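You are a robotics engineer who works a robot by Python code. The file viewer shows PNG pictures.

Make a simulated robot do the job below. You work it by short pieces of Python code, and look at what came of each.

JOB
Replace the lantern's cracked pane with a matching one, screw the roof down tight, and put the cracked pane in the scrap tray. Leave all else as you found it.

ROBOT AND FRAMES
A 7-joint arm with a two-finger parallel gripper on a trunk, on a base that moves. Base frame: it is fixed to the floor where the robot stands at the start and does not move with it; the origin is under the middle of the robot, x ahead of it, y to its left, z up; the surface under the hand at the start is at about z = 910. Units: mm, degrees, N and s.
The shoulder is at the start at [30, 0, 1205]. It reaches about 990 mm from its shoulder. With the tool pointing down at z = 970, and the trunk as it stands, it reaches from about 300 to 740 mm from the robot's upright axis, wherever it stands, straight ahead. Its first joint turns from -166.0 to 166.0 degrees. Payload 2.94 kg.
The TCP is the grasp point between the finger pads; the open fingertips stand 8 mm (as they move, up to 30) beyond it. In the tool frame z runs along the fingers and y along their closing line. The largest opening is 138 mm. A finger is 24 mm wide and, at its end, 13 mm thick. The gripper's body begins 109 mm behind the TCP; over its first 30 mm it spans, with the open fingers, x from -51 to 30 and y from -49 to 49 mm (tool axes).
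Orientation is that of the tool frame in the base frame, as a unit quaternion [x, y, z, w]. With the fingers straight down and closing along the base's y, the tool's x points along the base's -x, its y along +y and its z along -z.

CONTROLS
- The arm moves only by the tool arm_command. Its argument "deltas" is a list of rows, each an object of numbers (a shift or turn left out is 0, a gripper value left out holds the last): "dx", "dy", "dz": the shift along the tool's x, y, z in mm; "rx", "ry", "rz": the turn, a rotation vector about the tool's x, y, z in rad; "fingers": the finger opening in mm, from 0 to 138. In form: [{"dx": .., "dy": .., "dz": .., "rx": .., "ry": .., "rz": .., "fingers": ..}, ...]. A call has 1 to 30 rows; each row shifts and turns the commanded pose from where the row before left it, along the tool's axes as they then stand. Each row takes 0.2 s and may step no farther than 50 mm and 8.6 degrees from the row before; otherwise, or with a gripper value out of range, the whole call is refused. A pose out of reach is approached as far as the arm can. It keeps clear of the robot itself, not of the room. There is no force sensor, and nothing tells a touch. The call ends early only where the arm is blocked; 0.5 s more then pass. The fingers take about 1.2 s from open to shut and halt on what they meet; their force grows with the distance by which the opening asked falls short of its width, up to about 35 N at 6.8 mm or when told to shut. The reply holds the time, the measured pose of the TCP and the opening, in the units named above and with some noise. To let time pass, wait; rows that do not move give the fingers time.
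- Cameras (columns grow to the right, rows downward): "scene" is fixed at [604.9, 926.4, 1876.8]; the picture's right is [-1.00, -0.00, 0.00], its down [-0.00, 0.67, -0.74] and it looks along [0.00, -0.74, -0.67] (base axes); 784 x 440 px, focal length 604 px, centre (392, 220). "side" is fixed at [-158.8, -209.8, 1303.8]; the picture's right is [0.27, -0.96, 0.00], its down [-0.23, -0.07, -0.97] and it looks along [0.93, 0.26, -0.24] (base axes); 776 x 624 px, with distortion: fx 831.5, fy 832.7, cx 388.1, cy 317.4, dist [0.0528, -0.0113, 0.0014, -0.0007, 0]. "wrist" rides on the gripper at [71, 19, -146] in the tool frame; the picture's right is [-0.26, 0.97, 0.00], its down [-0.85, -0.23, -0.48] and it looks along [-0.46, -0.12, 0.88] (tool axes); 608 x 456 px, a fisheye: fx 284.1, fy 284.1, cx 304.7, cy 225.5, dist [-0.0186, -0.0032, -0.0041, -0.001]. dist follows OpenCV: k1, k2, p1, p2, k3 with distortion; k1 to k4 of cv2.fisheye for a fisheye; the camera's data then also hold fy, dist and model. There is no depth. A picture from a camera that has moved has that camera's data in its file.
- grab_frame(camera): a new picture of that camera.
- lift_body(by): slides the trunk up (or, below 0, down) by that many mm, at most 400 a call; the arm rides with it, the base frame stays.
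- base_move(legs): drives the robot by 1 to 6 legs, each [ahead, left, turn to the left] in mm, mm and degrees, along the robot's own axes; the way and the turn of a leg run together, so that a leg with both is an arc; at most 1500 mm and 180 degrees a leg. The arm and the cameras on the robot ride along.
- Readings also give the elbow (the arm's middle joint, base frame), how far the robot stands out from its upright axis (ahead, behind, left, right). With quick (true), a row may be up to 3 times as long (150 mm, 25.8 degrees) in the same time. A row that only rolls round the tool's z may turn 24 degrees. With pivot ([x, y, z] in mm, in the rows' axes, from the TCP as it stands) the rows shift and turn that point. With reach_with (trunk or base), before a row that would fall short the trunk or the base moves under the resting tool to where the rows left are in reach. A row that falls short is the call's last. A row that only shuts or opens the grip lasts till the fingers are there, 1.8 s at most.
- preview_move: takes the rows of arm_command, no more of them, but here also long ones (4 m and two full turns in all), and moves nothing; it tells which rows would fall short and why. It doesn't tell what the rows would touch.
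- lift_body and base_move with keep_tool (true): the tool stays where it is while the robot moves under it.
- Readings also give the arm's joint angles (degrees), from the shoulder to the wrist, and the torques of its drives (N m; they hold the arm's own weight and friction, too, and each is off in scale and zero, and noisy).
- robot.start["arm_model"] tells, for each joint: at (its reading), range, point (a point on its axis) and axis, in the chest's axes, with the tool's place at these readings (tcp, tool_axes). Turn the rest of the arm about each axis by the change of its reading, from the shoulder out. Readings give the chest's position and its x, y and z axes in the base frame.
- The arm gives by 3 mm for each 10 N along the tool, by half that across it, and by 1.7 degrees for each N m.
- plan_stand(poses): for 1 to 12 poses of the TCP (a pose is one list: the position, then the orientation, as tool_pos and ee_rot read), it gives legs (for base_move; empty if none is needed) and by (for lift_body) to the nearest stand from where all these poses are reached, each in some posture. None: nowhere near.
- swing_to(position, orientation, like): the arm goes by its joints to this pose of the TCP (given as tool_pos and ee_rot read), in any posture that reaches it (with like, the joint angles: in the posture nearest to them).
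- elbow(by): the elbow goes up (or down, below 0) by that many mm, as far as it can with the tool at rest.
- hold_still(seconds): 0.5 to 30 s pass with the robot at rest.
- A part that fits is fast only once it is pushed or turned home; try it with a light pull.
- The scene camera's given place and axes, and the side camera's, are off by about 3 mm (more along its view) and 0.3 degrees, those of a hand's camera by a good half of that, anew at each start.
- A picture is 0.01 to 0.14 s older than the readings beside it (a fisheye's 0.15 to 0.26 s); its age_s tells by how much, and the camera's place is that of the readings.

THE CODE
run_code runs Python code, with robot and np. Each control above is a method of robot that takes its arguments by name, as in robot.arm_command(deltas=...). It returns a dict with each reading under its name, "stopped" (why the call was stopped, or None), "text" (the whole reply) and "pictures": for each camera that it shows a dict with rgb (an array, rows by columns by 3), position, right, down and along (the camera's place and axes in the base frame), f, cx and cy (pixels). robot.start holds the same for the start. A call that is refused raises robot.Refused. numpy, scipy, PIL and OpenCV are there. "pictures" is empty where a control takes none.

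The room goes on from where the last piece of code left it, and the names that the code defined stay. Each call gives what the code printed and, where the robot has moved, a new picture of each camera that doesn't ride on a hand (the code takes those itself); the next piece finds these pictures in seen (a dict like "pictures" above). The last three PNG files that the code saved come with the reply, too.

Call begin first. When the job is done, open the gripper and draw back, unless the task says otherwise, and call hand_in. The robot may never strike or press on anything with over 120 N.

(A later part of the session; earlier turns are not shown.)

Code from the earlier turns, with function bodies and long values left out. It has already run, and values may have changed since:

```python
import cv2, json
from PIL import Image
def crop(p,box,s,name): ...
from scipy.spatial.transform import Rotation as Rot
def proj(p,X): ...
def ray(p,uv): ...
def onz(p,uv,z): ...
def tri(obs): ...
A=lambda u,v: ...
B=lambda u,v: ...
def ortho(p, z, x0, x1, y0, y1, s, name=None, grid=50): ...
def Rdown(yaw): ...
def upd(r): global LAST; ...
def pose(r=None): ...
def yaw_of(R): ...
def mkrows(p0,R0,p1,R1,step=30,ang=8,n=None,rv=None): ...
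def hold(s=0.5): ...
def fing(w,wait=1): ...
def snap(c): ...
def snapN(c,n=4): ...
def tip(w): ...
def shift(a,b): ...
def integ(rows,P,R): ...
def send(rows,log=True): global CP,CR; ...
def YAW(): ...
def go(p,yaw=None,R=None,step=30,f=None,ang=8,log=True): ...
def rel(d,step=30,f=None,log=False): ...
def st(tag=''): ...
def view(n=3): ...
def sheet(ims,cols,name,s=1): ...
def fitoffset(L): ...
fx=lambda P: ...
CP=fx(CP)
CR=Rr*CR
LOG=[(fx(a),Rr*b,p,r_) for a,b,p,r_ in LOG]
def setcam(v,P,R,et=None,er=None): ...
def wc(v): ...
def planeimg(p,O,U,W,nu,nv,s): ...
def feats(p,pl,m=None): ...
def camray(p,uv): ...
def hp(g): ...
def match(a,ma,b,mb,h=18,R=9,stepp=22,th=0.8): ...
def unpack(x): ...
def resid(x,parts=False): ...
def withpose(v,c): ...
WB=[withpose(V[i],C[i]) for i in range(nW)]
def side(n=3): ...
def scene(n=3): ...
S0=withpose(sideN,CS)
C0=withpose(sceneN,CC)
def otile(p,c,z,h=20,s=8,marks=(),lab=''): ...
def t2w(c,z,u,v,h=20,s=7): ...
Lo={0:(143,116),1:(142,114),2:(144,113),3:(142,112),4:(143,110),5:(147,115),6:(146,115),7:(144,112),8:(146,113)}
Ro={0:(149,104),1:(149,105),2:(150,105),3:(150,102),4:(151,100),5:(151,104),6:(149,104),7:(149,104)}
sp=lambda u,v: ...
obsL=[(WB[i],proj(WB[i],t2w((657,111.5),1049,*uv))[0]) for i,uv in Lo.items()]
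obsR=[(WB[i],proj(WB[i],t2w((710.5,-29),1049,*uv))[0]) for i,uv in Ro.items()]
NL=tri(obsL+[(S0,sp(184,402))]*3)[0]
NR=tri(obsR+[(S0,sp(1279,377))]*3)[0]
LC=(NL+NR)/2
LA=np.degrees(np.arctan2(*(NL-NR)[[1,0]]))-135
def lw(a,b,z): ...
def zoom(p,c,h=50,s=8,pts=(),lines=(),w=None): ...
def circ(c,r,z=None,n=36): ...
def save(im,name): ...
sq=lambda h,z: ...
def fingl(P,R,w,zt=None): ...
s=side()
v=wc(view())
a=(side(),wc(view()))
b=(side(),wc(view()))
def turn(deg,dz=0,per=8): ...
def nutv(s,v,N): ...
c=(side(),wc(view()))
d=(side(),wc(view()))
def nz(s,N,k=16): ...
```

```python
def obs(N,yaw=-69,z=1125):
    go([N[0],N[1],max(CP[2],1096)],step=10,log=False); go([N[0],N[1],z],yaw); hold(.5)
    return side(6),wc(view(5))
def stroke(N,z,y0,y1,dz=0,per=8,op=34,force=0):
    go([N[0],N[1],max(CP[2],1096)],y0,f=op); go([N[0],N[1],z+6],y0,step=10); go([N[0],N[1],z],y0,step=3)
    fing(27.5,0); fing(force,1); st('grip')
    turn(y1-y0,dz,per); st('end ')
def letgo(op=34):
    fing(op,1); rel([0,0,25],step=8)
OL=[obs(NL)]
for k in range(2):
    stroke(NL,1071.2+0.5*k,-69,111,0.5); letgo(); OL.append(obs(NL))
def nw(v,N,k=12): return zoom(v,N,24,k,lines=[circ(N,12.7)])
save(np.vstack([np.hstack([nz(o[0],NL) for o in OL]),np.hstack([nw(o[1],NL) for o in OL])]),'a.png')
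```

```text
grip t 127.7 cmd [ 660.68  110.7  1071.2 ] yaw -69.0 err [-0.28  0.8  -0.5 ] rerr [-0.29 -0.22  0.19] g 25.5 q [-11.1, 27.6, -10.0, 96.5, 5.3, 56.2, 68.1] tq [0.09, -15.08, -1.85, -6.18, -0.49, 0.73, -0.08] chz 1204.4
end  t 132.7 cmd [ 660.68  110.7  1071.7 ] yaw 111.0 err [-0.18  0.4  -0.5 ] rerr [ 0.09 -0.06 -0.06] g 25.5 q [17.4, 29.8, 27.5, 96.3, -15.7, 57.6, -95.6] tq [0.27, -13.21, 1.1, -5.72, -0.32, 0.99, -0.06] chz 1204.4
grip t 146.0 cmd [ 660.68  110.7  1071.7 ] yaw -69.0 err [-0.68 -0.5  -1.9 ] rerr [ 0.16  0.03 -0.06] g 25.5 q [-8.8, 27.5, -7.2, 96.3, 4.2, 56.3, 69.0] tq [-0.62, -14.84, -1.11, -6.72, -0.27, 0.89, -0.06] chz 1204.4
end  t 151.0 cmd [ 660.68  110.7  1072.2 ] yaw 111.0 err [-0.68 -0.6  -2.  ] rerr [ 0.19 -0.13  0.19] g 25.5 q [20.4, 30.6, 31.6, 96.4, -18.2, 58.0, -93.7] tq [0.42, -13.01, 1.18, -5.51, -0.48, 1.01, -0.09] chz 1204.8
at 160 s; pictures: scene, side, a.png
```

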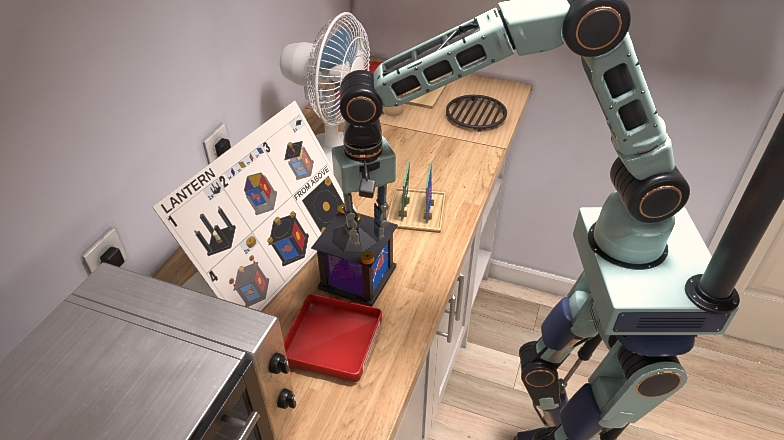

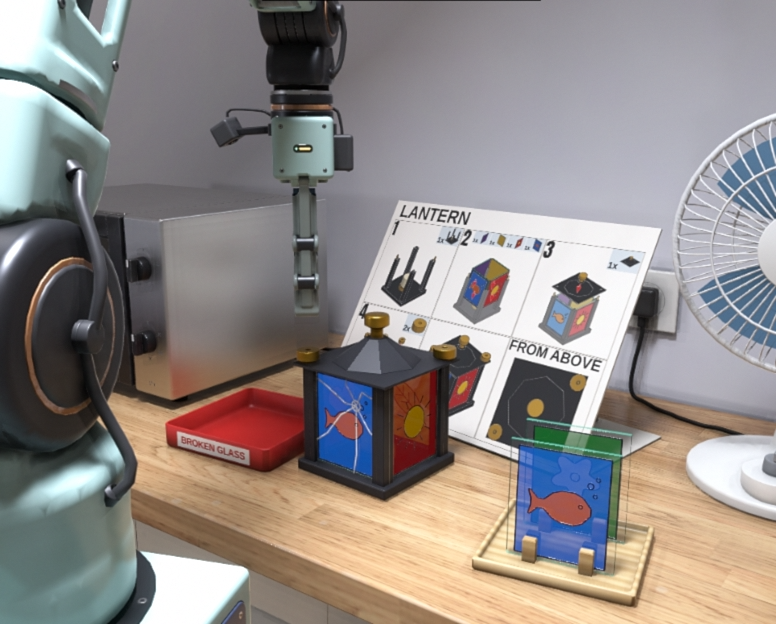

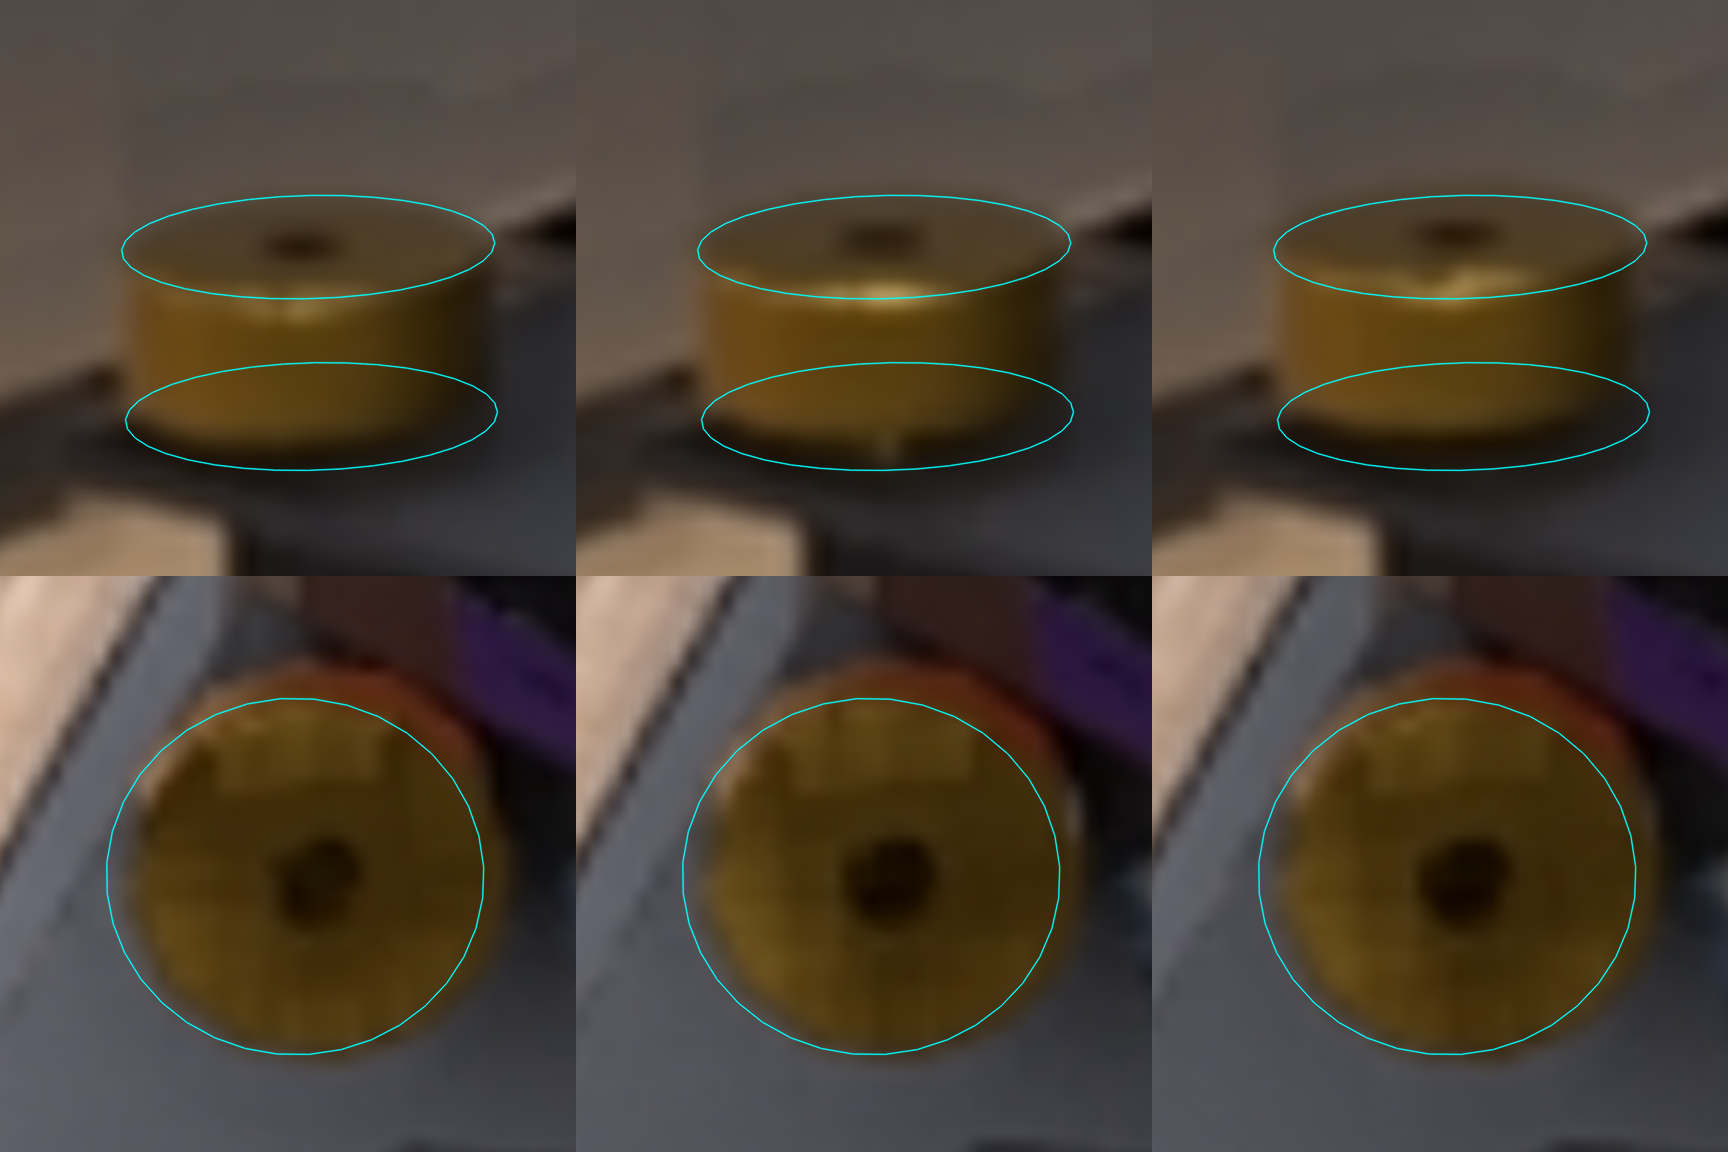

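```python
def patch(s,c,h,w=None,k=4): return zoom(s,c,h,k,w=w)
def eccs(a,b,init=(0,0)):
    f=lambda i:cv2.GaussianBlur(i[...,0].astype(np.float32)-i[...,2].astype(np.float32),(0,0),2)
    M=np.eye(2,3,dtype=np.float32); M[:,2]=init
    cc,M=cv2.findTransformECC(f(a),f(b),M,cv2.MOTION_TRANSLATION,(3,100,1e-6),None,1); return M[:,2],cc
def nutshift(s0,s,N):
    a=patch(s0,N-[0,0,6],11,14); b=patch(s,N-[0,0,6],19,18)
    f=lambda i:cv2.GaussianBlur(i[...,0].astype(np.float32)*.5+i[...,1]*.5-i[...,2].astype(np.float32),(0,0),2)
    m=cv2.matchTemplate(f(b),f(a),cv2.TM_CCOEFF_NORMED); j,i=np.unravel_index(m.argmax(),m.shape)
    dx=.5*(m[j,i-1]-m[j,i+1])/(m[j,i-1]+m[j,i+1]-2*m[j,i]); dy=.5*(m[j-1,i]-m[j+1,i])/(m[j-1,i]+m[j+1,i]-2*m[j,i])
    k=abs(proj(s,N)[0,1]-proj(s,N+[0,0,1])[0,1])
    return np.array([(i+dx-16)/4/k,-(j+dy-32)/4/k]),round(float(m.max()),3)
def lshift(s,c):
    o=[]
    for X in (lw(-55,0,930),lw(0,-55,930)):
        o.append(eccs(patch(S0,X,22,30),patch(s,X,22,30))[0]/4)
    for X in (lw(0,55,930),lw(-55,0,950)):
        o.append(eccs(patch(C0,X,14,18),patch(c,X,14,18))[0]/4)
    return np.concatenate(o)
for o in OL: print(nutshift(S0,o[0],NL))
for k in range(2,4):
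    stroke(NL,1071.2+0.5*k,-69,111,0.5); letgo(); OL.append(obs(NL)); print(nutshift(S0,OL[-1][0],NL),lshift(OL[-1][0],scene()))
save(np.vstack([np.hstack([nz(o[0],NL) for o in OL[-3:]]),np.hstack([nw(o[1],NL) for o in OL[-3:]])]),'a.png')
```

```text
Traceback (most recent call last):
  File "code17", line 21, in <module>
    for o in OL: print(nutshift(S0,o[0],NL))
                       ~~~~~~~~^^^^^^^^^^^^
  File "code17", line 10, in nutshift
    m=cv2.matchTemplate(f(b),f(a),cv2.TM_CCOEFF_NORMED); j,i=np.unravel_index(m.argmax(),m.shape)
cv2.error: OpenCV(4.12.0) /io/opencv/modules/imgproc/src/templmatch.cpp:1168: error: (-215:Assertion failed) (depth == CV_8U || depth == CV_32F) && type == _templ.type() && _img.dims() <= 2 in function 'matchTemplate'
at 160 s; pictures: none, as the robot has not moved
```

```python
def nutshift(s0,s,N):
    a=patch(s0,N-[0,0,6],11,14); b=patch(s,N-[0,0,6],19,18)
    def f(i):
        i=i.astype(np.float32); return cv2.GaussianBlur(i[...,0]*.5+i[...,1]*.5-i[...,2],(0,0),2)
    m=cv2.matchTemplate(f(b),f(a),cv2.TM_CCOEFF_NORMED); j,i=np.unravel_index(m.argmax(),m.shape)
    j=int(np.clip(j,1,m.shape[0]-2)); i=int(np.clip(i,1,m.shape[1]-2))
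    dx=.5*(m[j,i-1]-m[j,i+1])/(m[j,i-1]+m[j,i+1]-2*m[j,i]); dy=.5*(m[j-1,i]-m[j+1,i])/(m[j-1,i]+m[j+1,i]-2*m[j,i])
    k=abs(proj(s,N)[0,1]-proj(s,N+[0,0,1])[0,1])
    return np.array([(i+dx-16)/4/k,-(j+dy-32)/4/k]),round(float(m.max()),3)
for o in OL: print(nutshift(S0,o[0],NL))
print(lshift(OL[-1][0],scene()))
for k in range(2,4):
    stroke(NL,1071.2+0.5*k,-69,111,0.5); letgo(); OL.append(obs(NL)); print(nutshift(S0,OL[-1][0],NL),lshift(OL[-1][0],scene()))
save(np.vstack([np.hstack([nz(o[0],NL) for o in OL[-3:]]),np.hstack([nw(o[1],NL) for o in OL[-3:]])]),'a.png')
```

```text
(array([ 0.16, -0.28]), 0.969)
(array([ 0.22, -0.01]), 0.965)
(array([0.33, 0.44]), 0.967)
[ 0.06  0.06  0.09 -0.35  0.39  0.24  0.07 -0.15]
grip t 164.0 cmd [ 660.68  110.7  1072.2 ] yaw -69.0 err [-1.98 -0.6  -1.  ] rerr [ 0.03 -0.16  0.19] g 25.8 q [-4.7, 27.2, -1.8, 96.3, 1.0, 56.4, 71.2] tq [0.18, -15.06, -1.32, -6.64, -0.45, 0.77, -0.08] chz 1205.1
end  t 169.0 cmd [ 660.68  110.7  1072.7 ] yaw 111.0 err [-2.08 -0.6  -1.1 ] rerr [ 0.09 -0.06  0.19] g 25.8 q [23.7, 31.7, 36.6, 96.3, -21.3, 59.0, -91.4] tq [-0.27, -12.66, 2.26, -5.53, -0.02, 1.0, -0.11] chz 1204.6
(array([0.4 , 0.84]), 0.96) [ 0.07  0.08  0.12 -0.39  0.39  0.2   0.09 -0.19]
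grip t 181.9 cmd [ 660.68  110.7  1072.7 ] yaw -69.0 err [ 0.22 -0.3  -1.7 ] rerr [ 0.12 -0.22  0.35] g 25.4 q [-2.0, 27.4, 1.6, 96.5, -0.7, 56.0, 72.5] tq [-0.66, -14.82, -0.43, -6.68, -0.2, 0.91, -0.04] chz 1204.8
end  t 186.9 cmd [ 660.68  110.7  1073.2 ] yaw 111.0 err [-0.18  0.1  -2.2 ] rerr [-0.16 -0.03  0.6 ] g 25.4 q [25.8, 32.8, 39.8, 96.4, -23.9, 59.6, -89.8] tq [-0.27, -14.13, 2.68, -5.82, -0.03, 0.9, -0.07] chz 1204.3
(array([0.41, 1.18]), 0.964) [ 0.08  0.11  0.11 -0.37  0.41  0.21  0.14 -0.24]
at 196 s; pictures: scene, side, a.png
```

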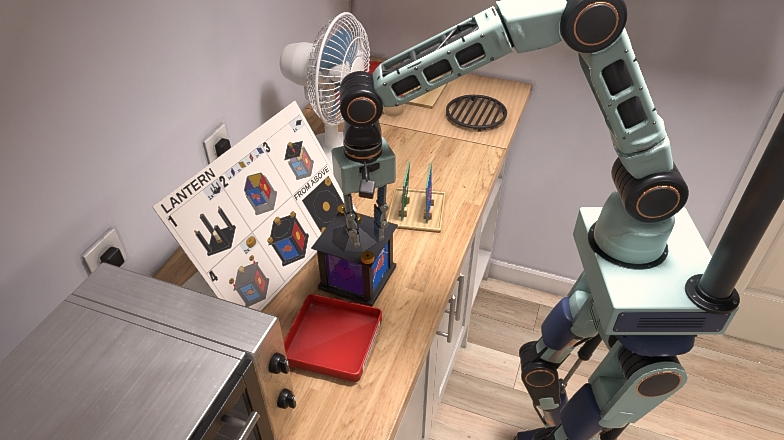

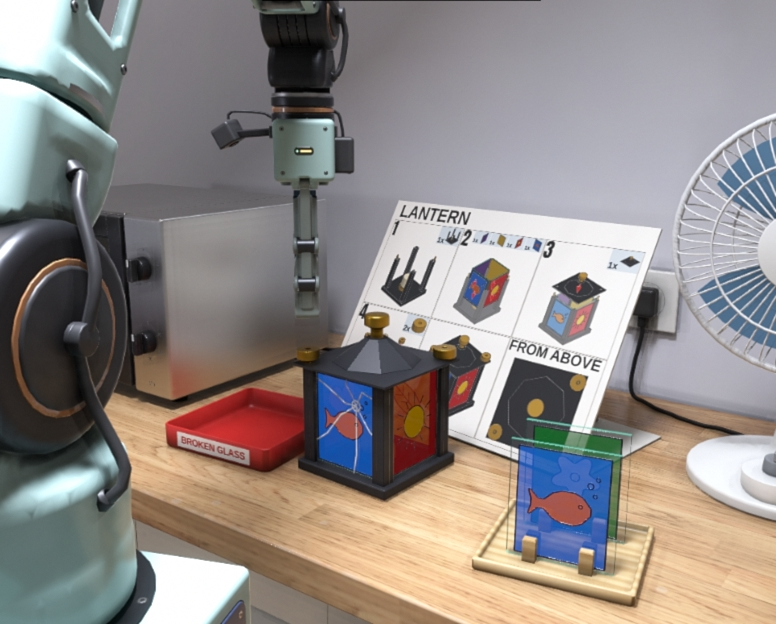

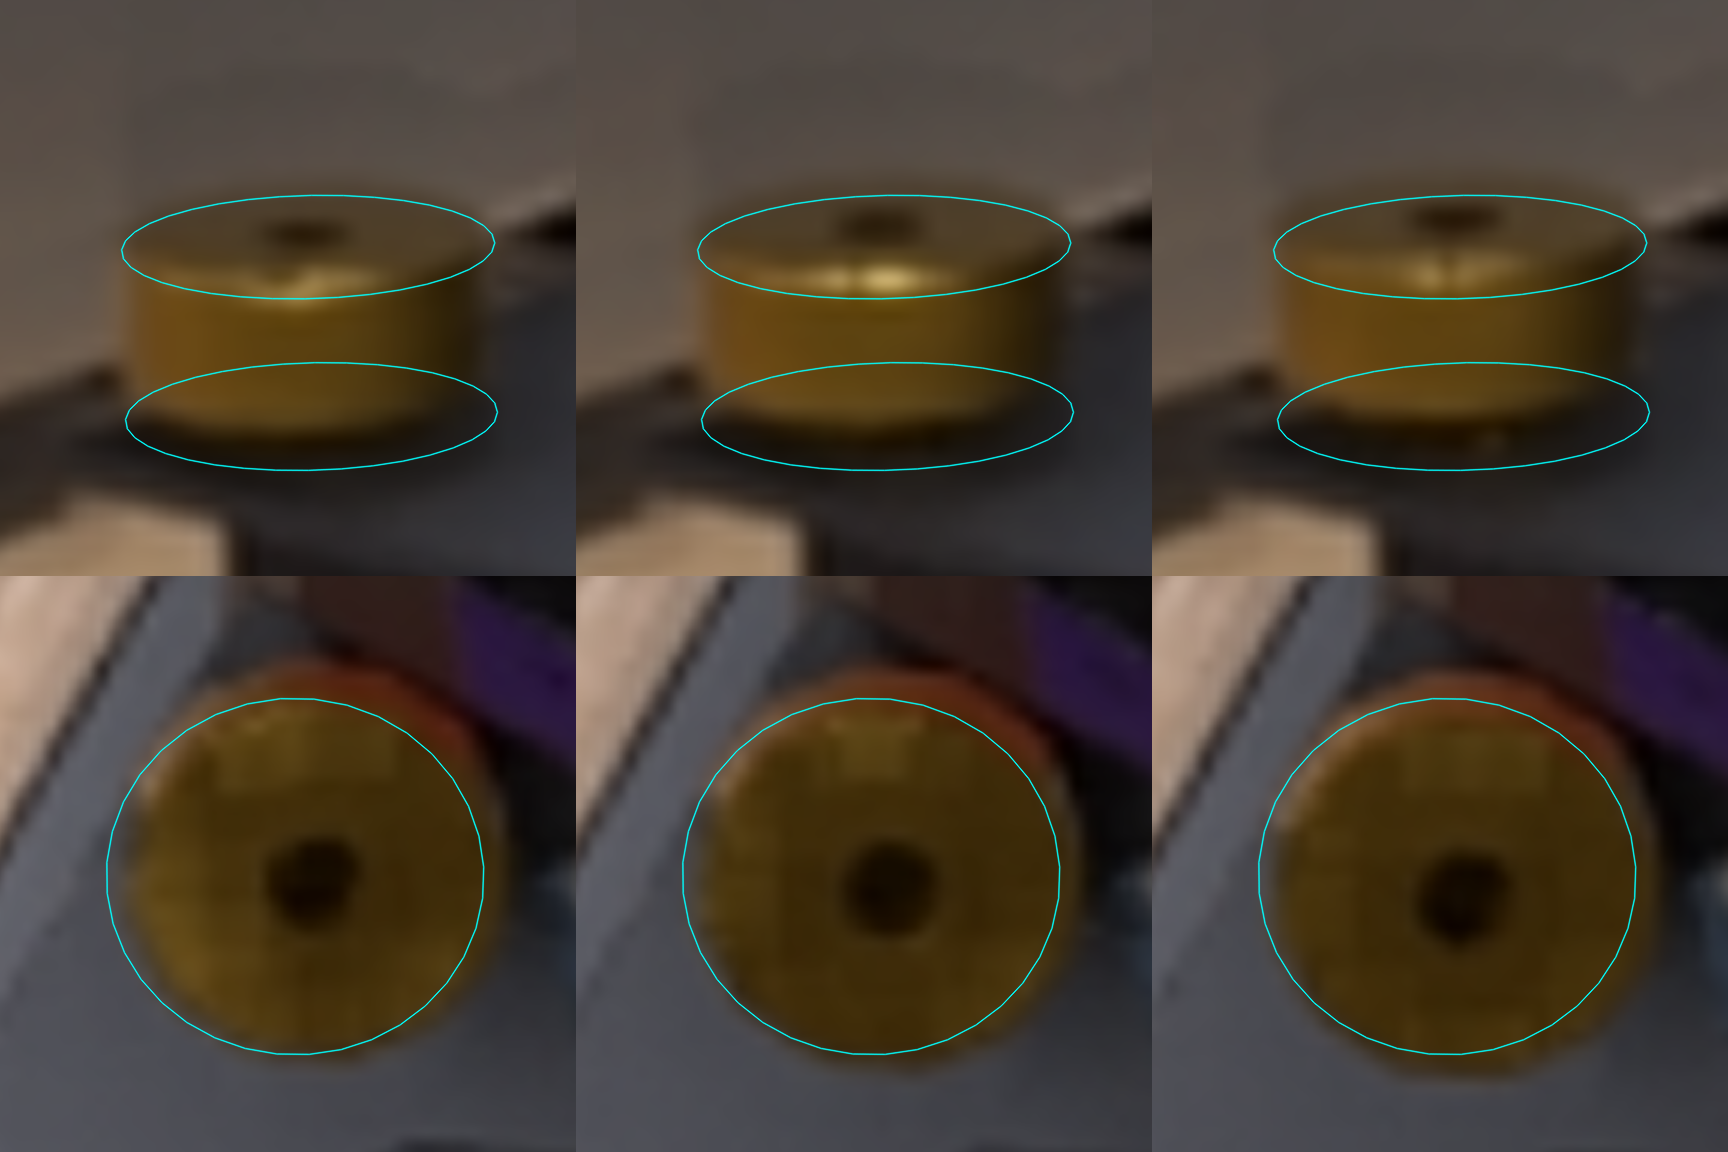

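```python
def tipz(s0,s):
    a=patch(s0,CP+[0,0,20],30,25); b=patch(s,CP+[0,0,20],45,30)
    f=lambda i:cv2.GaussianBlur(i.astype(np.float32)[...,1],(0,0),2)
    m=cv2.matchTemplate(f(b),f(a),cv2.TM_CCOEFF_NORMED); j,i=np.unravel_index(m.argmax(),m.shape)
    k=abs(proj(s,CP)[0,1]-proj(s,CP+[0,0,1])[0,1]); return np.array([(i-20)/4/k,-(j-60)/4/k])
print([tipz(OL[0][0],o[0]) for o in OL])
s1=side(); st()
for i in range(4):
    r=robot.arm_command(deltas=[dict(dz=-0.04)]*30); print(r['tool_pos'],tipz(s1,side()))
for i in range(4):
    r=robot.arm_command(deltas=[dict(dz=0.04)]*30); print(r['tool_pos'],tipz(s1,side()))
print(r['text'])
print([ (np.round(l[2]-l[0],1).tolist()) for l in LOG[13:]])
```

```text
[array([0., 0.]), array([0., 0.]), array([0., 0.]), array([ 0.55, -1.91]), array([ 0.27, -2.46])]
 t 195.6 cmd [ 660.68  110.7  1125.  ] yaw -69.0 err [-1.18 -1.7  -2.3 ] rerr [0.16 0.03 0.35] g 33.6 q [0.1, 24.0, 4.4, 92.6, -1.9, 63.6, 73.4] tq [-0.95, -14.74, 0.14, -8.15, -0.05, 0.11, -0.05] chz 1204.3
[659.5, 109.0, 1122.7] [0. 0.]
[659.5, 109.0, 1122.7] [0. 0.]
[659.5, 109.0, 1122.7] [0. 0.]
[659.5, 109.0, 1122.7] [0. 0.]
[659.5, 109.0, 1122.7] [0. 0.]
[659.5, 109.0, 1122.7] [0. 0.]
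[659.5, 109.0, 1122.7] [0. 0.]
[659.5, 109.0, 1122.7] [0. 0.]
t: 244.3
tool_pos: [659.5, 109.0, 1122.7]
ee_rot: [0.564, 0.826, 0.001, -0.001]
grip_width: 33.6
joint angles: [0.1, 24.0, 4.4, 92.6, -1.9, 63.6, 73.4]
joint torques: [-1.01, -14.74, 0.12, -8.23, -0.06, 0.11, -0.04]
elbow: [332.3, 85.1, 1518.1]
joints allow a turn about the tool's z of: [110.0, -290.0]
trunk travel left (down, up): [-425.0, 29.0]
robot x, y, heading: [128.0, 76.9, -0.1]
stands out: [590.0, 283.0, 283.0, 283.0]
chest position: [124.6, 80.4, 1204.3]
chest axes: [[1.0, 0.0, 0.0], [0.0, 1.0, 0.0], [0.0, 0.0, 1.0]]
[[-0.3, -0.2, -0.1], [-0.2, -0.3, -0.3], [-0.3, -0.0, -0.2], [-0.3, -0.3, -0.7], [-0.9, -1.0, 0.5], [-0.6, -0.4, -1.8], [-0.9, -0.9, -1.6], [-0.9, -0.8, -1.6], [-1.7, -0.7, -0.8], [-1.9, -0.4, -1.3], [-1.0, -0.4, -1.2], [-0.9, -0.3, -0.9], [-0.9, -0.3, -1.0], [-1.2, -0.7, -0.8], [-2.1, -0.0, -0.7], [-1.1, -0.6, -0.6], [-1.1, -0.1, -0.5], [-1.1, -0.5, -0.7], [0.3, 0.4, -0.3], [-1.4, -0.2, 0.0], [-0.9, -0.0, -1.0], [-2.0, 0.1, -2.3], [-2.1, -0.1, -2.5], [-2.4, -0.4, -2.5], [-1.1, -0.4, -2.2], [-1.4, -1.7, -2.8], [-1.2, -1.9, -2.2]]
at 244 s; pictures: scene, side
```

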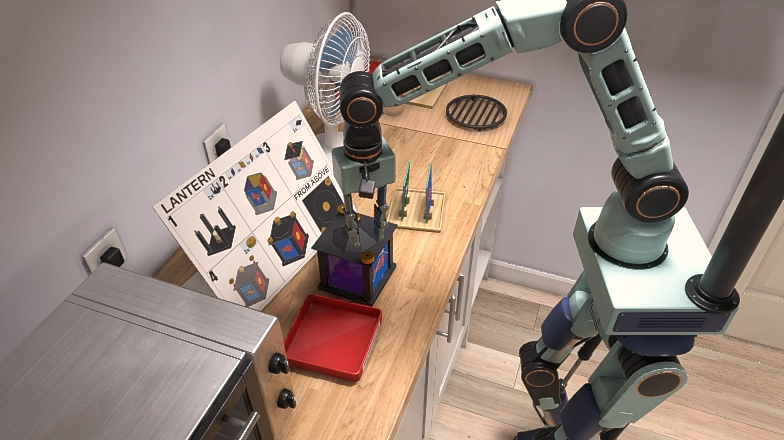

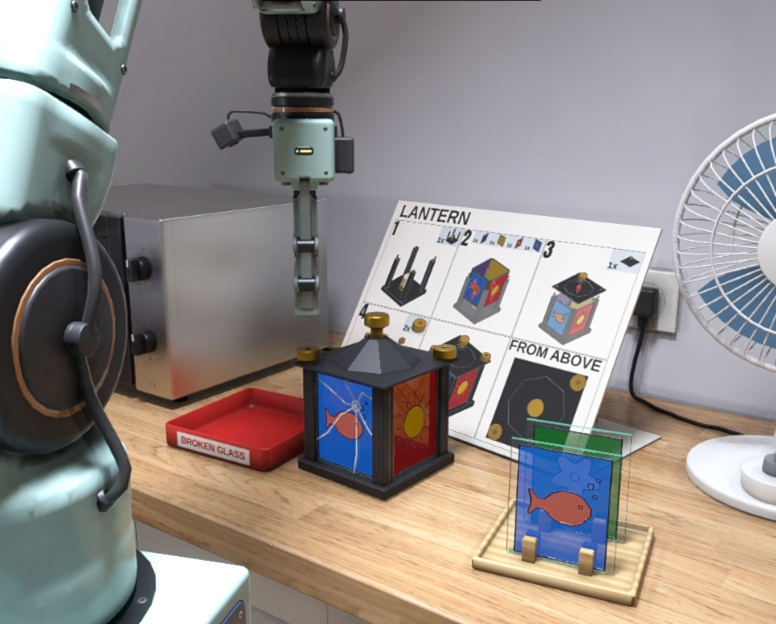

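```python
print(robot.preview_move(deltas=[dict(dz=-0.14,rz=0.0014)]*30)['text'])
def T(rows):
    r=robot.arm_command(deltas=rows); r=robot.hold_still(seconds=.5); print(rows[0],len(rows),r['tool_pos'],'%.2f'%yaw_of(Rot.from_quat(r['ee_rot'])),r['joint angles'][6])
T([dict(dz=-0.06)]*30); T([dict(dz=-0.06)]*30); T([dict(dz=0.06)]*30); T([dict(dz=0.06)]*30)
T([dict(dz=-0.34)]*30); T([dict(dz=-0.34)]*30); T([dict(dz=0.34)]*30); T([dict(dz=0.34)]*30)
T([dict(rz=0.0004)]*30); T([dict(rz=0.0004)]*30); T([dict(rz=-0.0004)]*30); T([dict(rz=-0.0004)]*30)
T([dict(rz=0.0034)]*30); T([dict(rz=0.0034)]*30); T([dict(rz=-0.0034)]*30); T([dict(rz=-0.0034)]*30)
```

```text
every row is in reach
{'dz': -0.06} 30 [658.8, 110.6, 1124.8] -68.65 73.3
{'dz': -0.06} 30 [658.8, 110.0, 1127.6] -68.65 73.3
{'dz': 0.06} 30 [659.2, 109.2, 1125.3] -68.65 73.3
{'dz': 0.06} 30 [659.8, 110.6, 1122.0] -68.65 73.3
{'dz': -0.34} 30 [658.9, 110.0, 1130.4] -68.65 73.3
{'dz': -0.34} 30 [659.6, 111.1, 1139.6] -68.65 73.3
{'dz': 0.34} 30 [660.2, 109.9, 1131.4] -68.65 73.3
{'dz': 0.34} 30 [659.9, 110.0, 1122.6] -68.65 73.2
{'rz': 0.0004} 30 [660.0, 110.0, 1122.7] -69.13 73.7
{'rz': 0.0004} 30 [660.0, 110.0, 1122.7] -69.64 74.2
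{'rz': -0.0004} 30 [660.0, 110.0, 1122.7] -69.64 74.2
{'rz': -0.0004} 30 [659.9, 110.0, 1122.7] -68.65 73.2
{'rz': 0.0034} 30 [659.9, 110.0, 1122.8] -74.15 78.4
{'rz': 0.0034} 30 [659.8, 110.0, 1122.8] -79.86 83.6
{'rz': -0.0034} 30 [659.8, 110.4, 1122.9] -74.15 78.4
{'rz': -0.0034} 30 [659.7, 110.2, 1123.0] -68.65 73.2
at 350 s; pictures: scene, side
```

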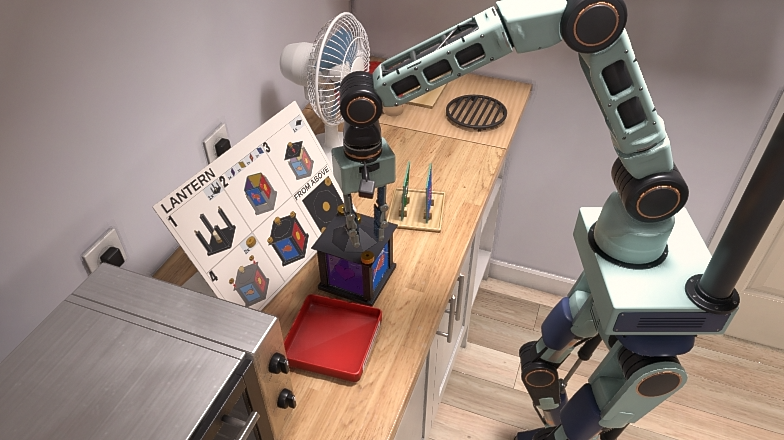

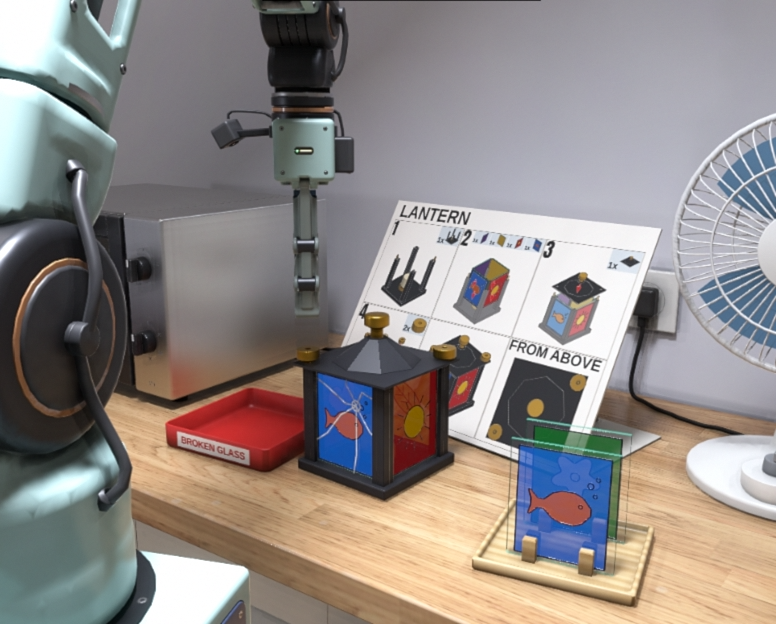

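```python
def mkrows(p0,R0,p1,R1,step=30,ang=8,n=None,rv=None):
    if rv is None: rv=(R0.inv()*R1).as_rotvec()
    d=np.array(p1,float)-p0
    n=n or max(1,int(np.ceil(np.linalg.norm(d)/step-1e-6)),int(np.ceil(np.degrees(np.linalg.norm(rv))/ang-1e-6)))
    rows=[]; P=p0.copy(); R=R0
    for i in range(1,n+1):
        Pt=p0+d*i/n; Rt=R0*Rot.from_rotvec(rv*i/n)
        dl=np.round(R.inv().apply(Pt-P),1); w=np.round((R.inv()*Rt).as_rotvec(),4)
        row=dict(dx=float(dl[0]),dy=float(dl[1]),dz=float(dl[2]),rx=float(w[0]),ry=float(w[1]),rz=float(w[2]))
        rows.append(row); P,R=integ([row],P,R)
    return rows
def turn(deg,dz=0,per=8):
    return send(mkrows(CP,CR,CP+[0,0,dz],None,ang=per,rv=np.array([0,0,-np.radians(deg)])),log=False)
def resync(n0):
    global CP,CR
    c,x,sd=fitoffset(LOG[n0:]); print('resync',len(LOG)-n0,x[:3],np.degrees(x[3:]),sd)
    Rr=Rot.from_rotvec(x[3:]); CP=Rr.apply(CP-c)+c+x[:3]; CR=Rr*CR
hold(.5); CP=np.array([659.6,110.2,1122.5])
n0=len(LOG)
go([640,90,1160],0)
r=upd(robot.elbow(by=30)); st('elbow'); print(r['text'])
rng=np.random.default_rng(0)
for i in range(24):
    go(np.array([640,60,1165])+rng.uniform(-1,1,3)*[40,60,15],rng.uniform(-30,30))
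print(np.array([np.r_[l[2]-l[0],np.degrees((l[3]*l[1].inv()).as_rotvec())] for l in LOG[n0:]]))
resync(n0+1); st()
```

```text
elbow t 353.5 cmd [ 639.99   89.97 1160.  ] yaw 0.0 err [-0.29 -0.17 -0.5 ] rerr [0.11 0.11 0.34] g 33.3 q [12.6, 19.6, 17.2, 93.6, -6.0, 67.8, 5.6] tq [-0.83, -13.0, 0.51, -8.39, -0.02, 0.16, -0.02] chz 1204.8
t: 353.5
tool_pos: [639.7, 89.8, 1159.5]
ee_rot: [-0.003, 1.0, 0.001, -0.001]
grip_width: 33.3
joint angles: [12.6, 19.6, 17.2, 93.6, -6.0, 67.8, 5.6]
joint torques: [-0.83, -13.0, 0.51, -8.39, -0.02, 0.16, -0.02]
elbow: [303.4, 57.3, 1528.2]
out of reach, approached as far as the arm can: row 1
trunk travel left (down, up): [-425.0, 29.0]
robot x, y, heading: [128.0, 76.9, -0.1]
stands out: [566.0, 283.0, 283.0, 283.0]
chest position: [124.6, 80.4, 1204.8]
chest axes: [[1.0, 0.0, 0.0], [0.0, 1.0, 0.0], [0.0, 0.0, 1.0]]
[[-0.19 -0.57 -0.5   0.11 -0.11  0.57]
 [ 0.75 -0.92  0.3  -0.    0.    0.16]
 [-1.46  1.28 -0.2  -0.21 -0.14  0.24]
 [ 1.1   0.99 -0.8   0.14  0.08  0.04]
 [ 0.12  0.48 -0.3   0.28  0.3   0.35]
 [ 0.76  0.4  -1.2  -0.24 -0.22  0.51]
 [ 0.72 -1.47 -2.4   0.14 -0.33  0.46]
 [-0.51  0.08 -0.5   0.03  0.36  0.47]
 [ 1.5   0.06 -0.9  -0.1   0.24  0.12]
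 [-0.95 -1.32 -0.2  -0.11  0.01  0.25]
 [ 0.13 -0.88  0.4  -0.    0.    0.27]
 [-1.17 -1.   -0.2  -0.    0.    0.55]
 [ 0.94 -1.1   0.3  -0.1  -0.24  0.29]
 [-0.28 -1.7  -0.6  -0.13 -0.1   0.35]
 [-1.06 -0.46 -1.8   0.13  0.09  0.47]
 [-1.34 -0.48 -0.3  -0.25 -0.06  0.53]
 [ 1.77 -0.56 -1.5   0.11  0.    0.34]
 [-1.4  -1.65 -0.1  -0.11 -0.03  0.54]
 [ 1.22 -0.69 -1.1  -0.    0.    0.5 ]
 [ 0.51 -1.91 -1.5  -0.11  0.12  0.24]
 [ 0.79 -0.89 -0.8   0.    0.11  0.22]
 [ 0.63 -0.78 -0.2  -0.1  -0.13  0.34]
 [-1.09 -0.81 -1.   -0.09 -0.14  0.09]
 [-0.37 -0.44 -1.9   0.06 -0.22  0.52]
 [-1.98 -0.59 -0.8  -0.06 -0.25  0.69]]
resync 24 [-0.03 -0.6  -0.72] [-0.03 -0.02  0.36] [1.48 1.04 1.03 1.06 1.43 1.38]
 t 380.3 cmd [ 600.94  102.86 1178.65] yaw 27.8 err [-1.74  0.24 -0.05] rerr [-0.03 -0.23  0.33] g 33.8 q [15.0, 12.6, 20.9, 100.1, -4.9, 67.9, -20.9] tq [-0.5, -10.94, 0.38, -8.56, 0.02, 0.25, -0.11] chz 1204.8
at 380 s; pictures: scene, side
```

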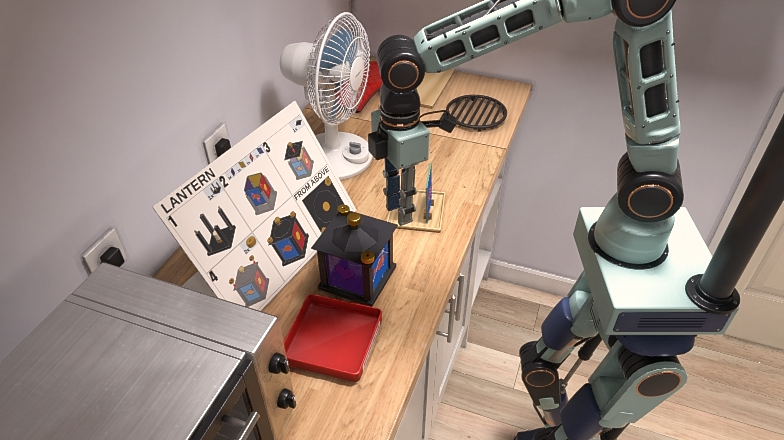

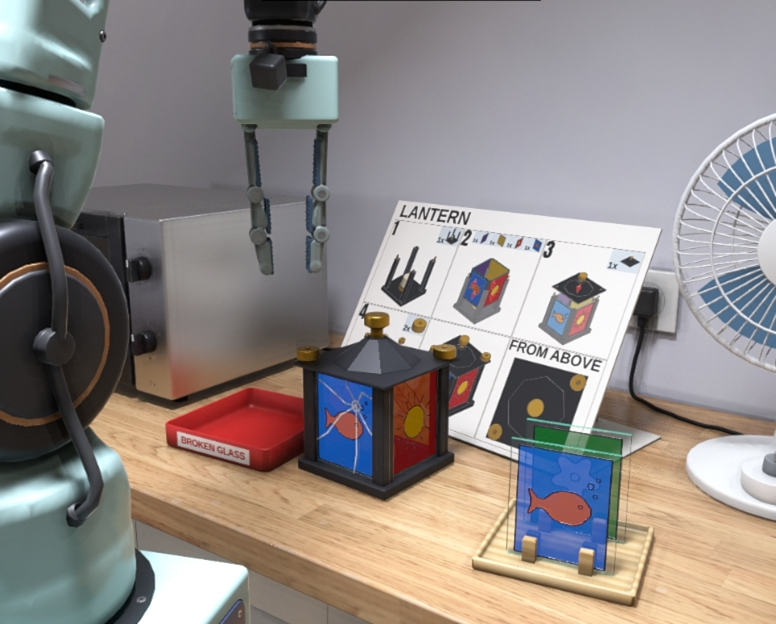

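```python
def recentre():
    global CP,CR
    go([CP[0],CP[1],max(CP[2],1180)]); go([600,60,1220],0)
    r=upd(robot.swing_to(position=[600,60,1220],orientation=[0,1,0,0],like=[2.5,11,0,94,0,75,-2.5]))
    CP=np.array([600,60,1220.]); CR=Rdown(0); hold(.5); st('recentre')
recentre()
n0=len(LOG)
for i in range(12):
    go(np.array([640,60,1165])+rng.uniform(-1,1,3)*[40,60,15],rng.uniform(-30,30))
c,x,sd=fitoffset(LOG[n0:]); print(x[:3],np.degrees(x[3:]),sd)
OL.append(obs(NL)); print(nutshift(S0,OL[-1][0],NL))
for k in range(4,6):
    stroke(NL,1071.2+0.5*k,-69,111,0.5); letgo(); OL.append(obs(NL)); print(nutshift(S0,OL[-1][0],NL),lshift(OL[-1][0],scene()))
save(np.vstack([np.hstack([nz(o[0],NL) for o in OL[-3:]]),np.hstack([nw(o[1],NL) for o in OL[-3:]])]),'a.png')
```

```text
recentre t 383.8 cmd [ 600.   60. 1220.] yaw -0.0 err [ 0.3 -0.6 -0.4] rerr [0.11 0.11 0.11] g 33.8 q [4.1, 10.5, 1.6, 95.0, -0.2, 74.5, -2.6] tq [-0.61, -11.29, -0.04, -8.49, -0.07, 0.11, -0.04] chz 1204.5
[ 0.12  0.11 -0.25] [0.03 0.06 0.11] [1.22 0.65 1.1  1.31 1.41 1.73]
(array([0.49, 1.25]), 0.962)
grip t 405.4 cmd [ 660.68  110.65 1073.2 ] yaw -69.0 err [-0.58  0.35  0.2 ] rerr [-0.19  0.13  0.1 ] g 25.3 q [-10.3, 27.5, -9.0, 96.1, 4.8, 56.9, 68.6] tq [-0.89, -15.35, -1.03, -7.56, -0.13, 0.26, -0.06] chz 1204.5
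end  t 410.4 cmd [ 660.68  110.65 1073.7 ] yaw 111.0 err [-0.48 -0.05  0.2 ] rerr [-0.13 -0.19  0.19] g 25.3 q [17.6, 29.6, 28.1, 96.2, -16.2, 58.1, -95.2] tq [-0.95, -14.63, 2.1, -7.59, -0.14, 0.04, -0.08] chz 1204.5
(array([0.62, 1.68]), 0.958) [ 0.07  0.15  0.11 -0.37  0.47  0.26  0.19 -0.37]
grip t 423.2 cmd [ 660.68  110.65 1073.7 ] yaw -69.0 err [ 0.02 -0.85  0.3 ] rerr [-0.06 -0.09  0.19] g 25.6 q [-8.4, 27.4, -6.7, 96.0, 3.6, 56.9, 69.4] tq [-0.94, -15.45, -0.71, -7.68, -0.05, 0.18, -0.09] chz 1204.5
end  t 428.2 cmd [ 660.68  110.65 1074.2 ] yaw 111.0 err [-0.18 -0.55  0.3 ] rerr [ 0.09 -0.06  0.44] g 25.6 q [19.3, 30.1, 30.3, 96.1, -17.2, 58.5, -94.7] tq [-0.81, -14.31, 2.4, -7.5, -0.08, -0.01, -0.09] chz 1204.5
(array([0.55, 2.07]), 0.954) [ 0.08  0.15  0.11 -0.36  0.48  0.25  0.23 -0.44]
at 437 s; pictures: scene, side, a.png
```

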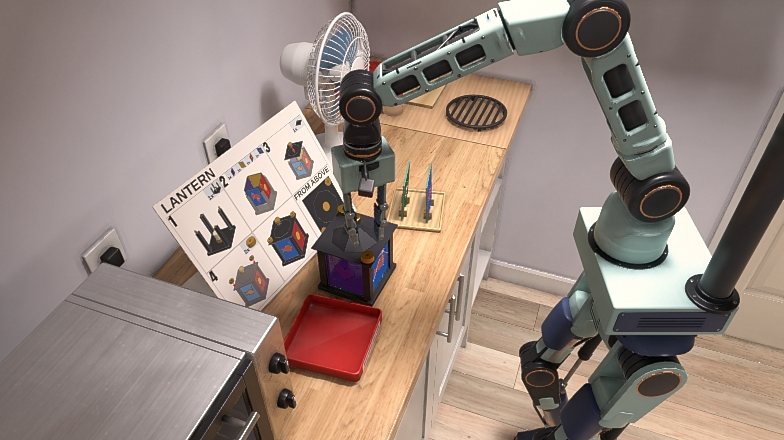

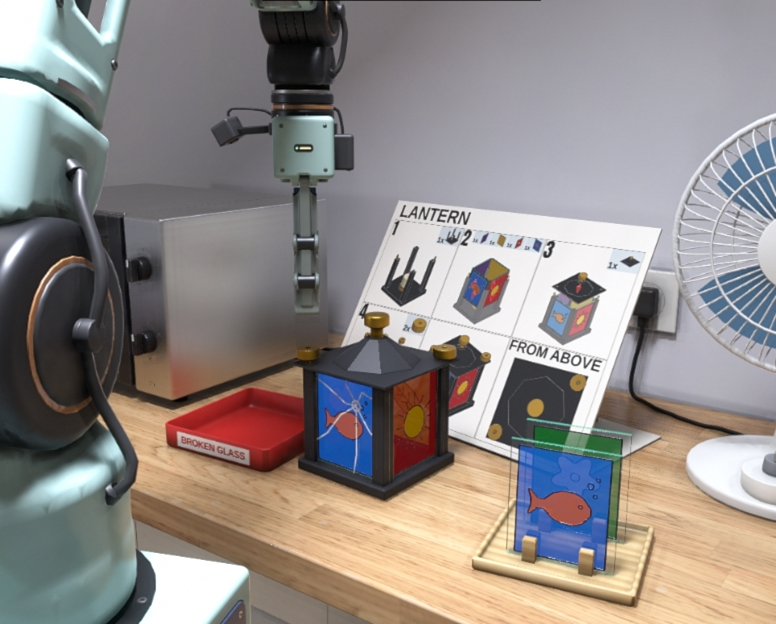

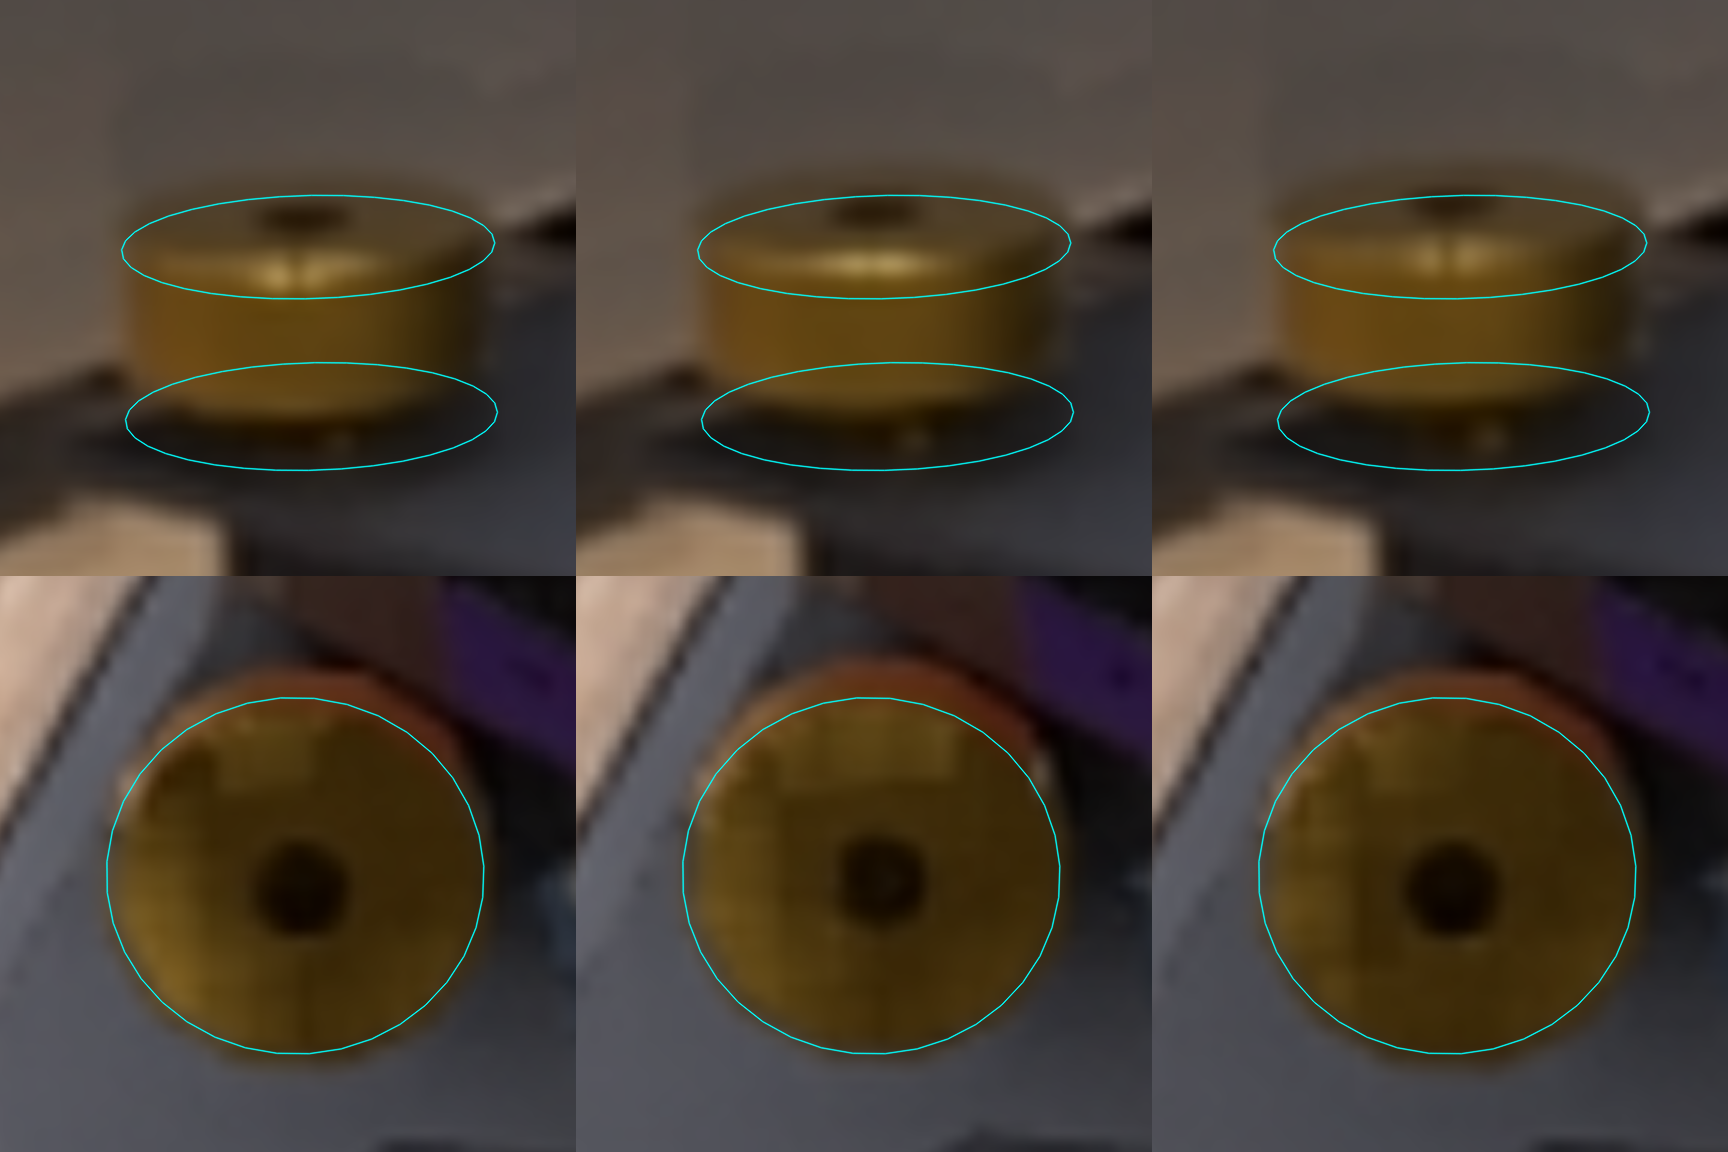

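```python
HL=[nutshift(S0,OL[-1][0],NL)[0][1]]; kL=6
def nutshift2(s0,s,N):
    return nutshift(s0,s,N)[0][1]
for i in range(5):
    stroke(NL,1071.2+0.5*kL,-69,111,0.5); kL+=1; letgo(); OL.append(obs(NL))
    d=nutshift(OL[-2][0],OL[-1][0],NL+[0,0,0.5*kL]); print('half turns',kL+1,d,lshift(OL[-1][0],scene()))
    if d[0][1]<0.25: break
save(np.vstack([np.hstack([nz(o[0],NL) for o in OL[-3:]]),np.hstack([nw(o[1],NL) for o in OL[-3:]])]),'a.png')
```

```text
grip t 441.1 cmd [ 660.68  110.65 1074.2 ] yaw -69.0 err [-0.48 -0.95 -0.3 ] rerr [ 0.03 -0.16  0.1 ] g 25.7 q [-5.5, 27.1, -2.9, 96.1, 1.7, 56.8, 70.9] tq [-0.76, -14.95, -0.75, -7.26, -0.13, 0.47, -0.06] chz 1204.4
end  t 446.1 cmd [ 660.68  110.65 1074.7 ] yaw 111.0 err [ 0.12 -0.05 -1.  ] rerr [-0.03  0.16  0.6 ] g 25.3 q [22.7, 31.6, 35.5, 95.7, -20.7, 59.7, -92.0] tq [-0.47, -14.78, 2.78, -8.11, -0.26, -0.48, -0.07] chz 1204.6
half turns 8 (array([0.16, 0.52]), 0.999) [ 0.08  0.14  0.1  -0.36  0.46  0.25  0.22 -0.5 ]
grip t 459.0 cmd [ 660.68  110.65 1074.7 ] yaw -69.0 err [-0.28  0.25  0.3 ] rerr [0.   0.   0.35] g 25.3 q [-2.3, 27.1, 1.3, 96.1, -0.7, 56.8, 72.5] tq [-0.81, -15.3, -0.08, -7.85, -0.05, 0.13, -0.07] chz 1205.2
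end  t 464.0 cmd [ 660.68  110.65 1075.2 ] yaw 111.0 err [-0.38 -0.15 -0.5 ] rerr [-0.09  0.06  0.6 ] g 24.2 q [25.5, 32.3, 39.3, 96.1, -23.1, 59.9, -90.3] tq [-0.62, -14.66, 3.15, -7.33, -0.13, 0.07, -0.06] chz 1205.4
half turns 9 (array([-0.37, -0.16]), 0.998) [ 0.08  0.11  0.12 -0.37  0.44  0.2   0.22 -0.47]
at 473 s; pictures: scene, side, a.png
```

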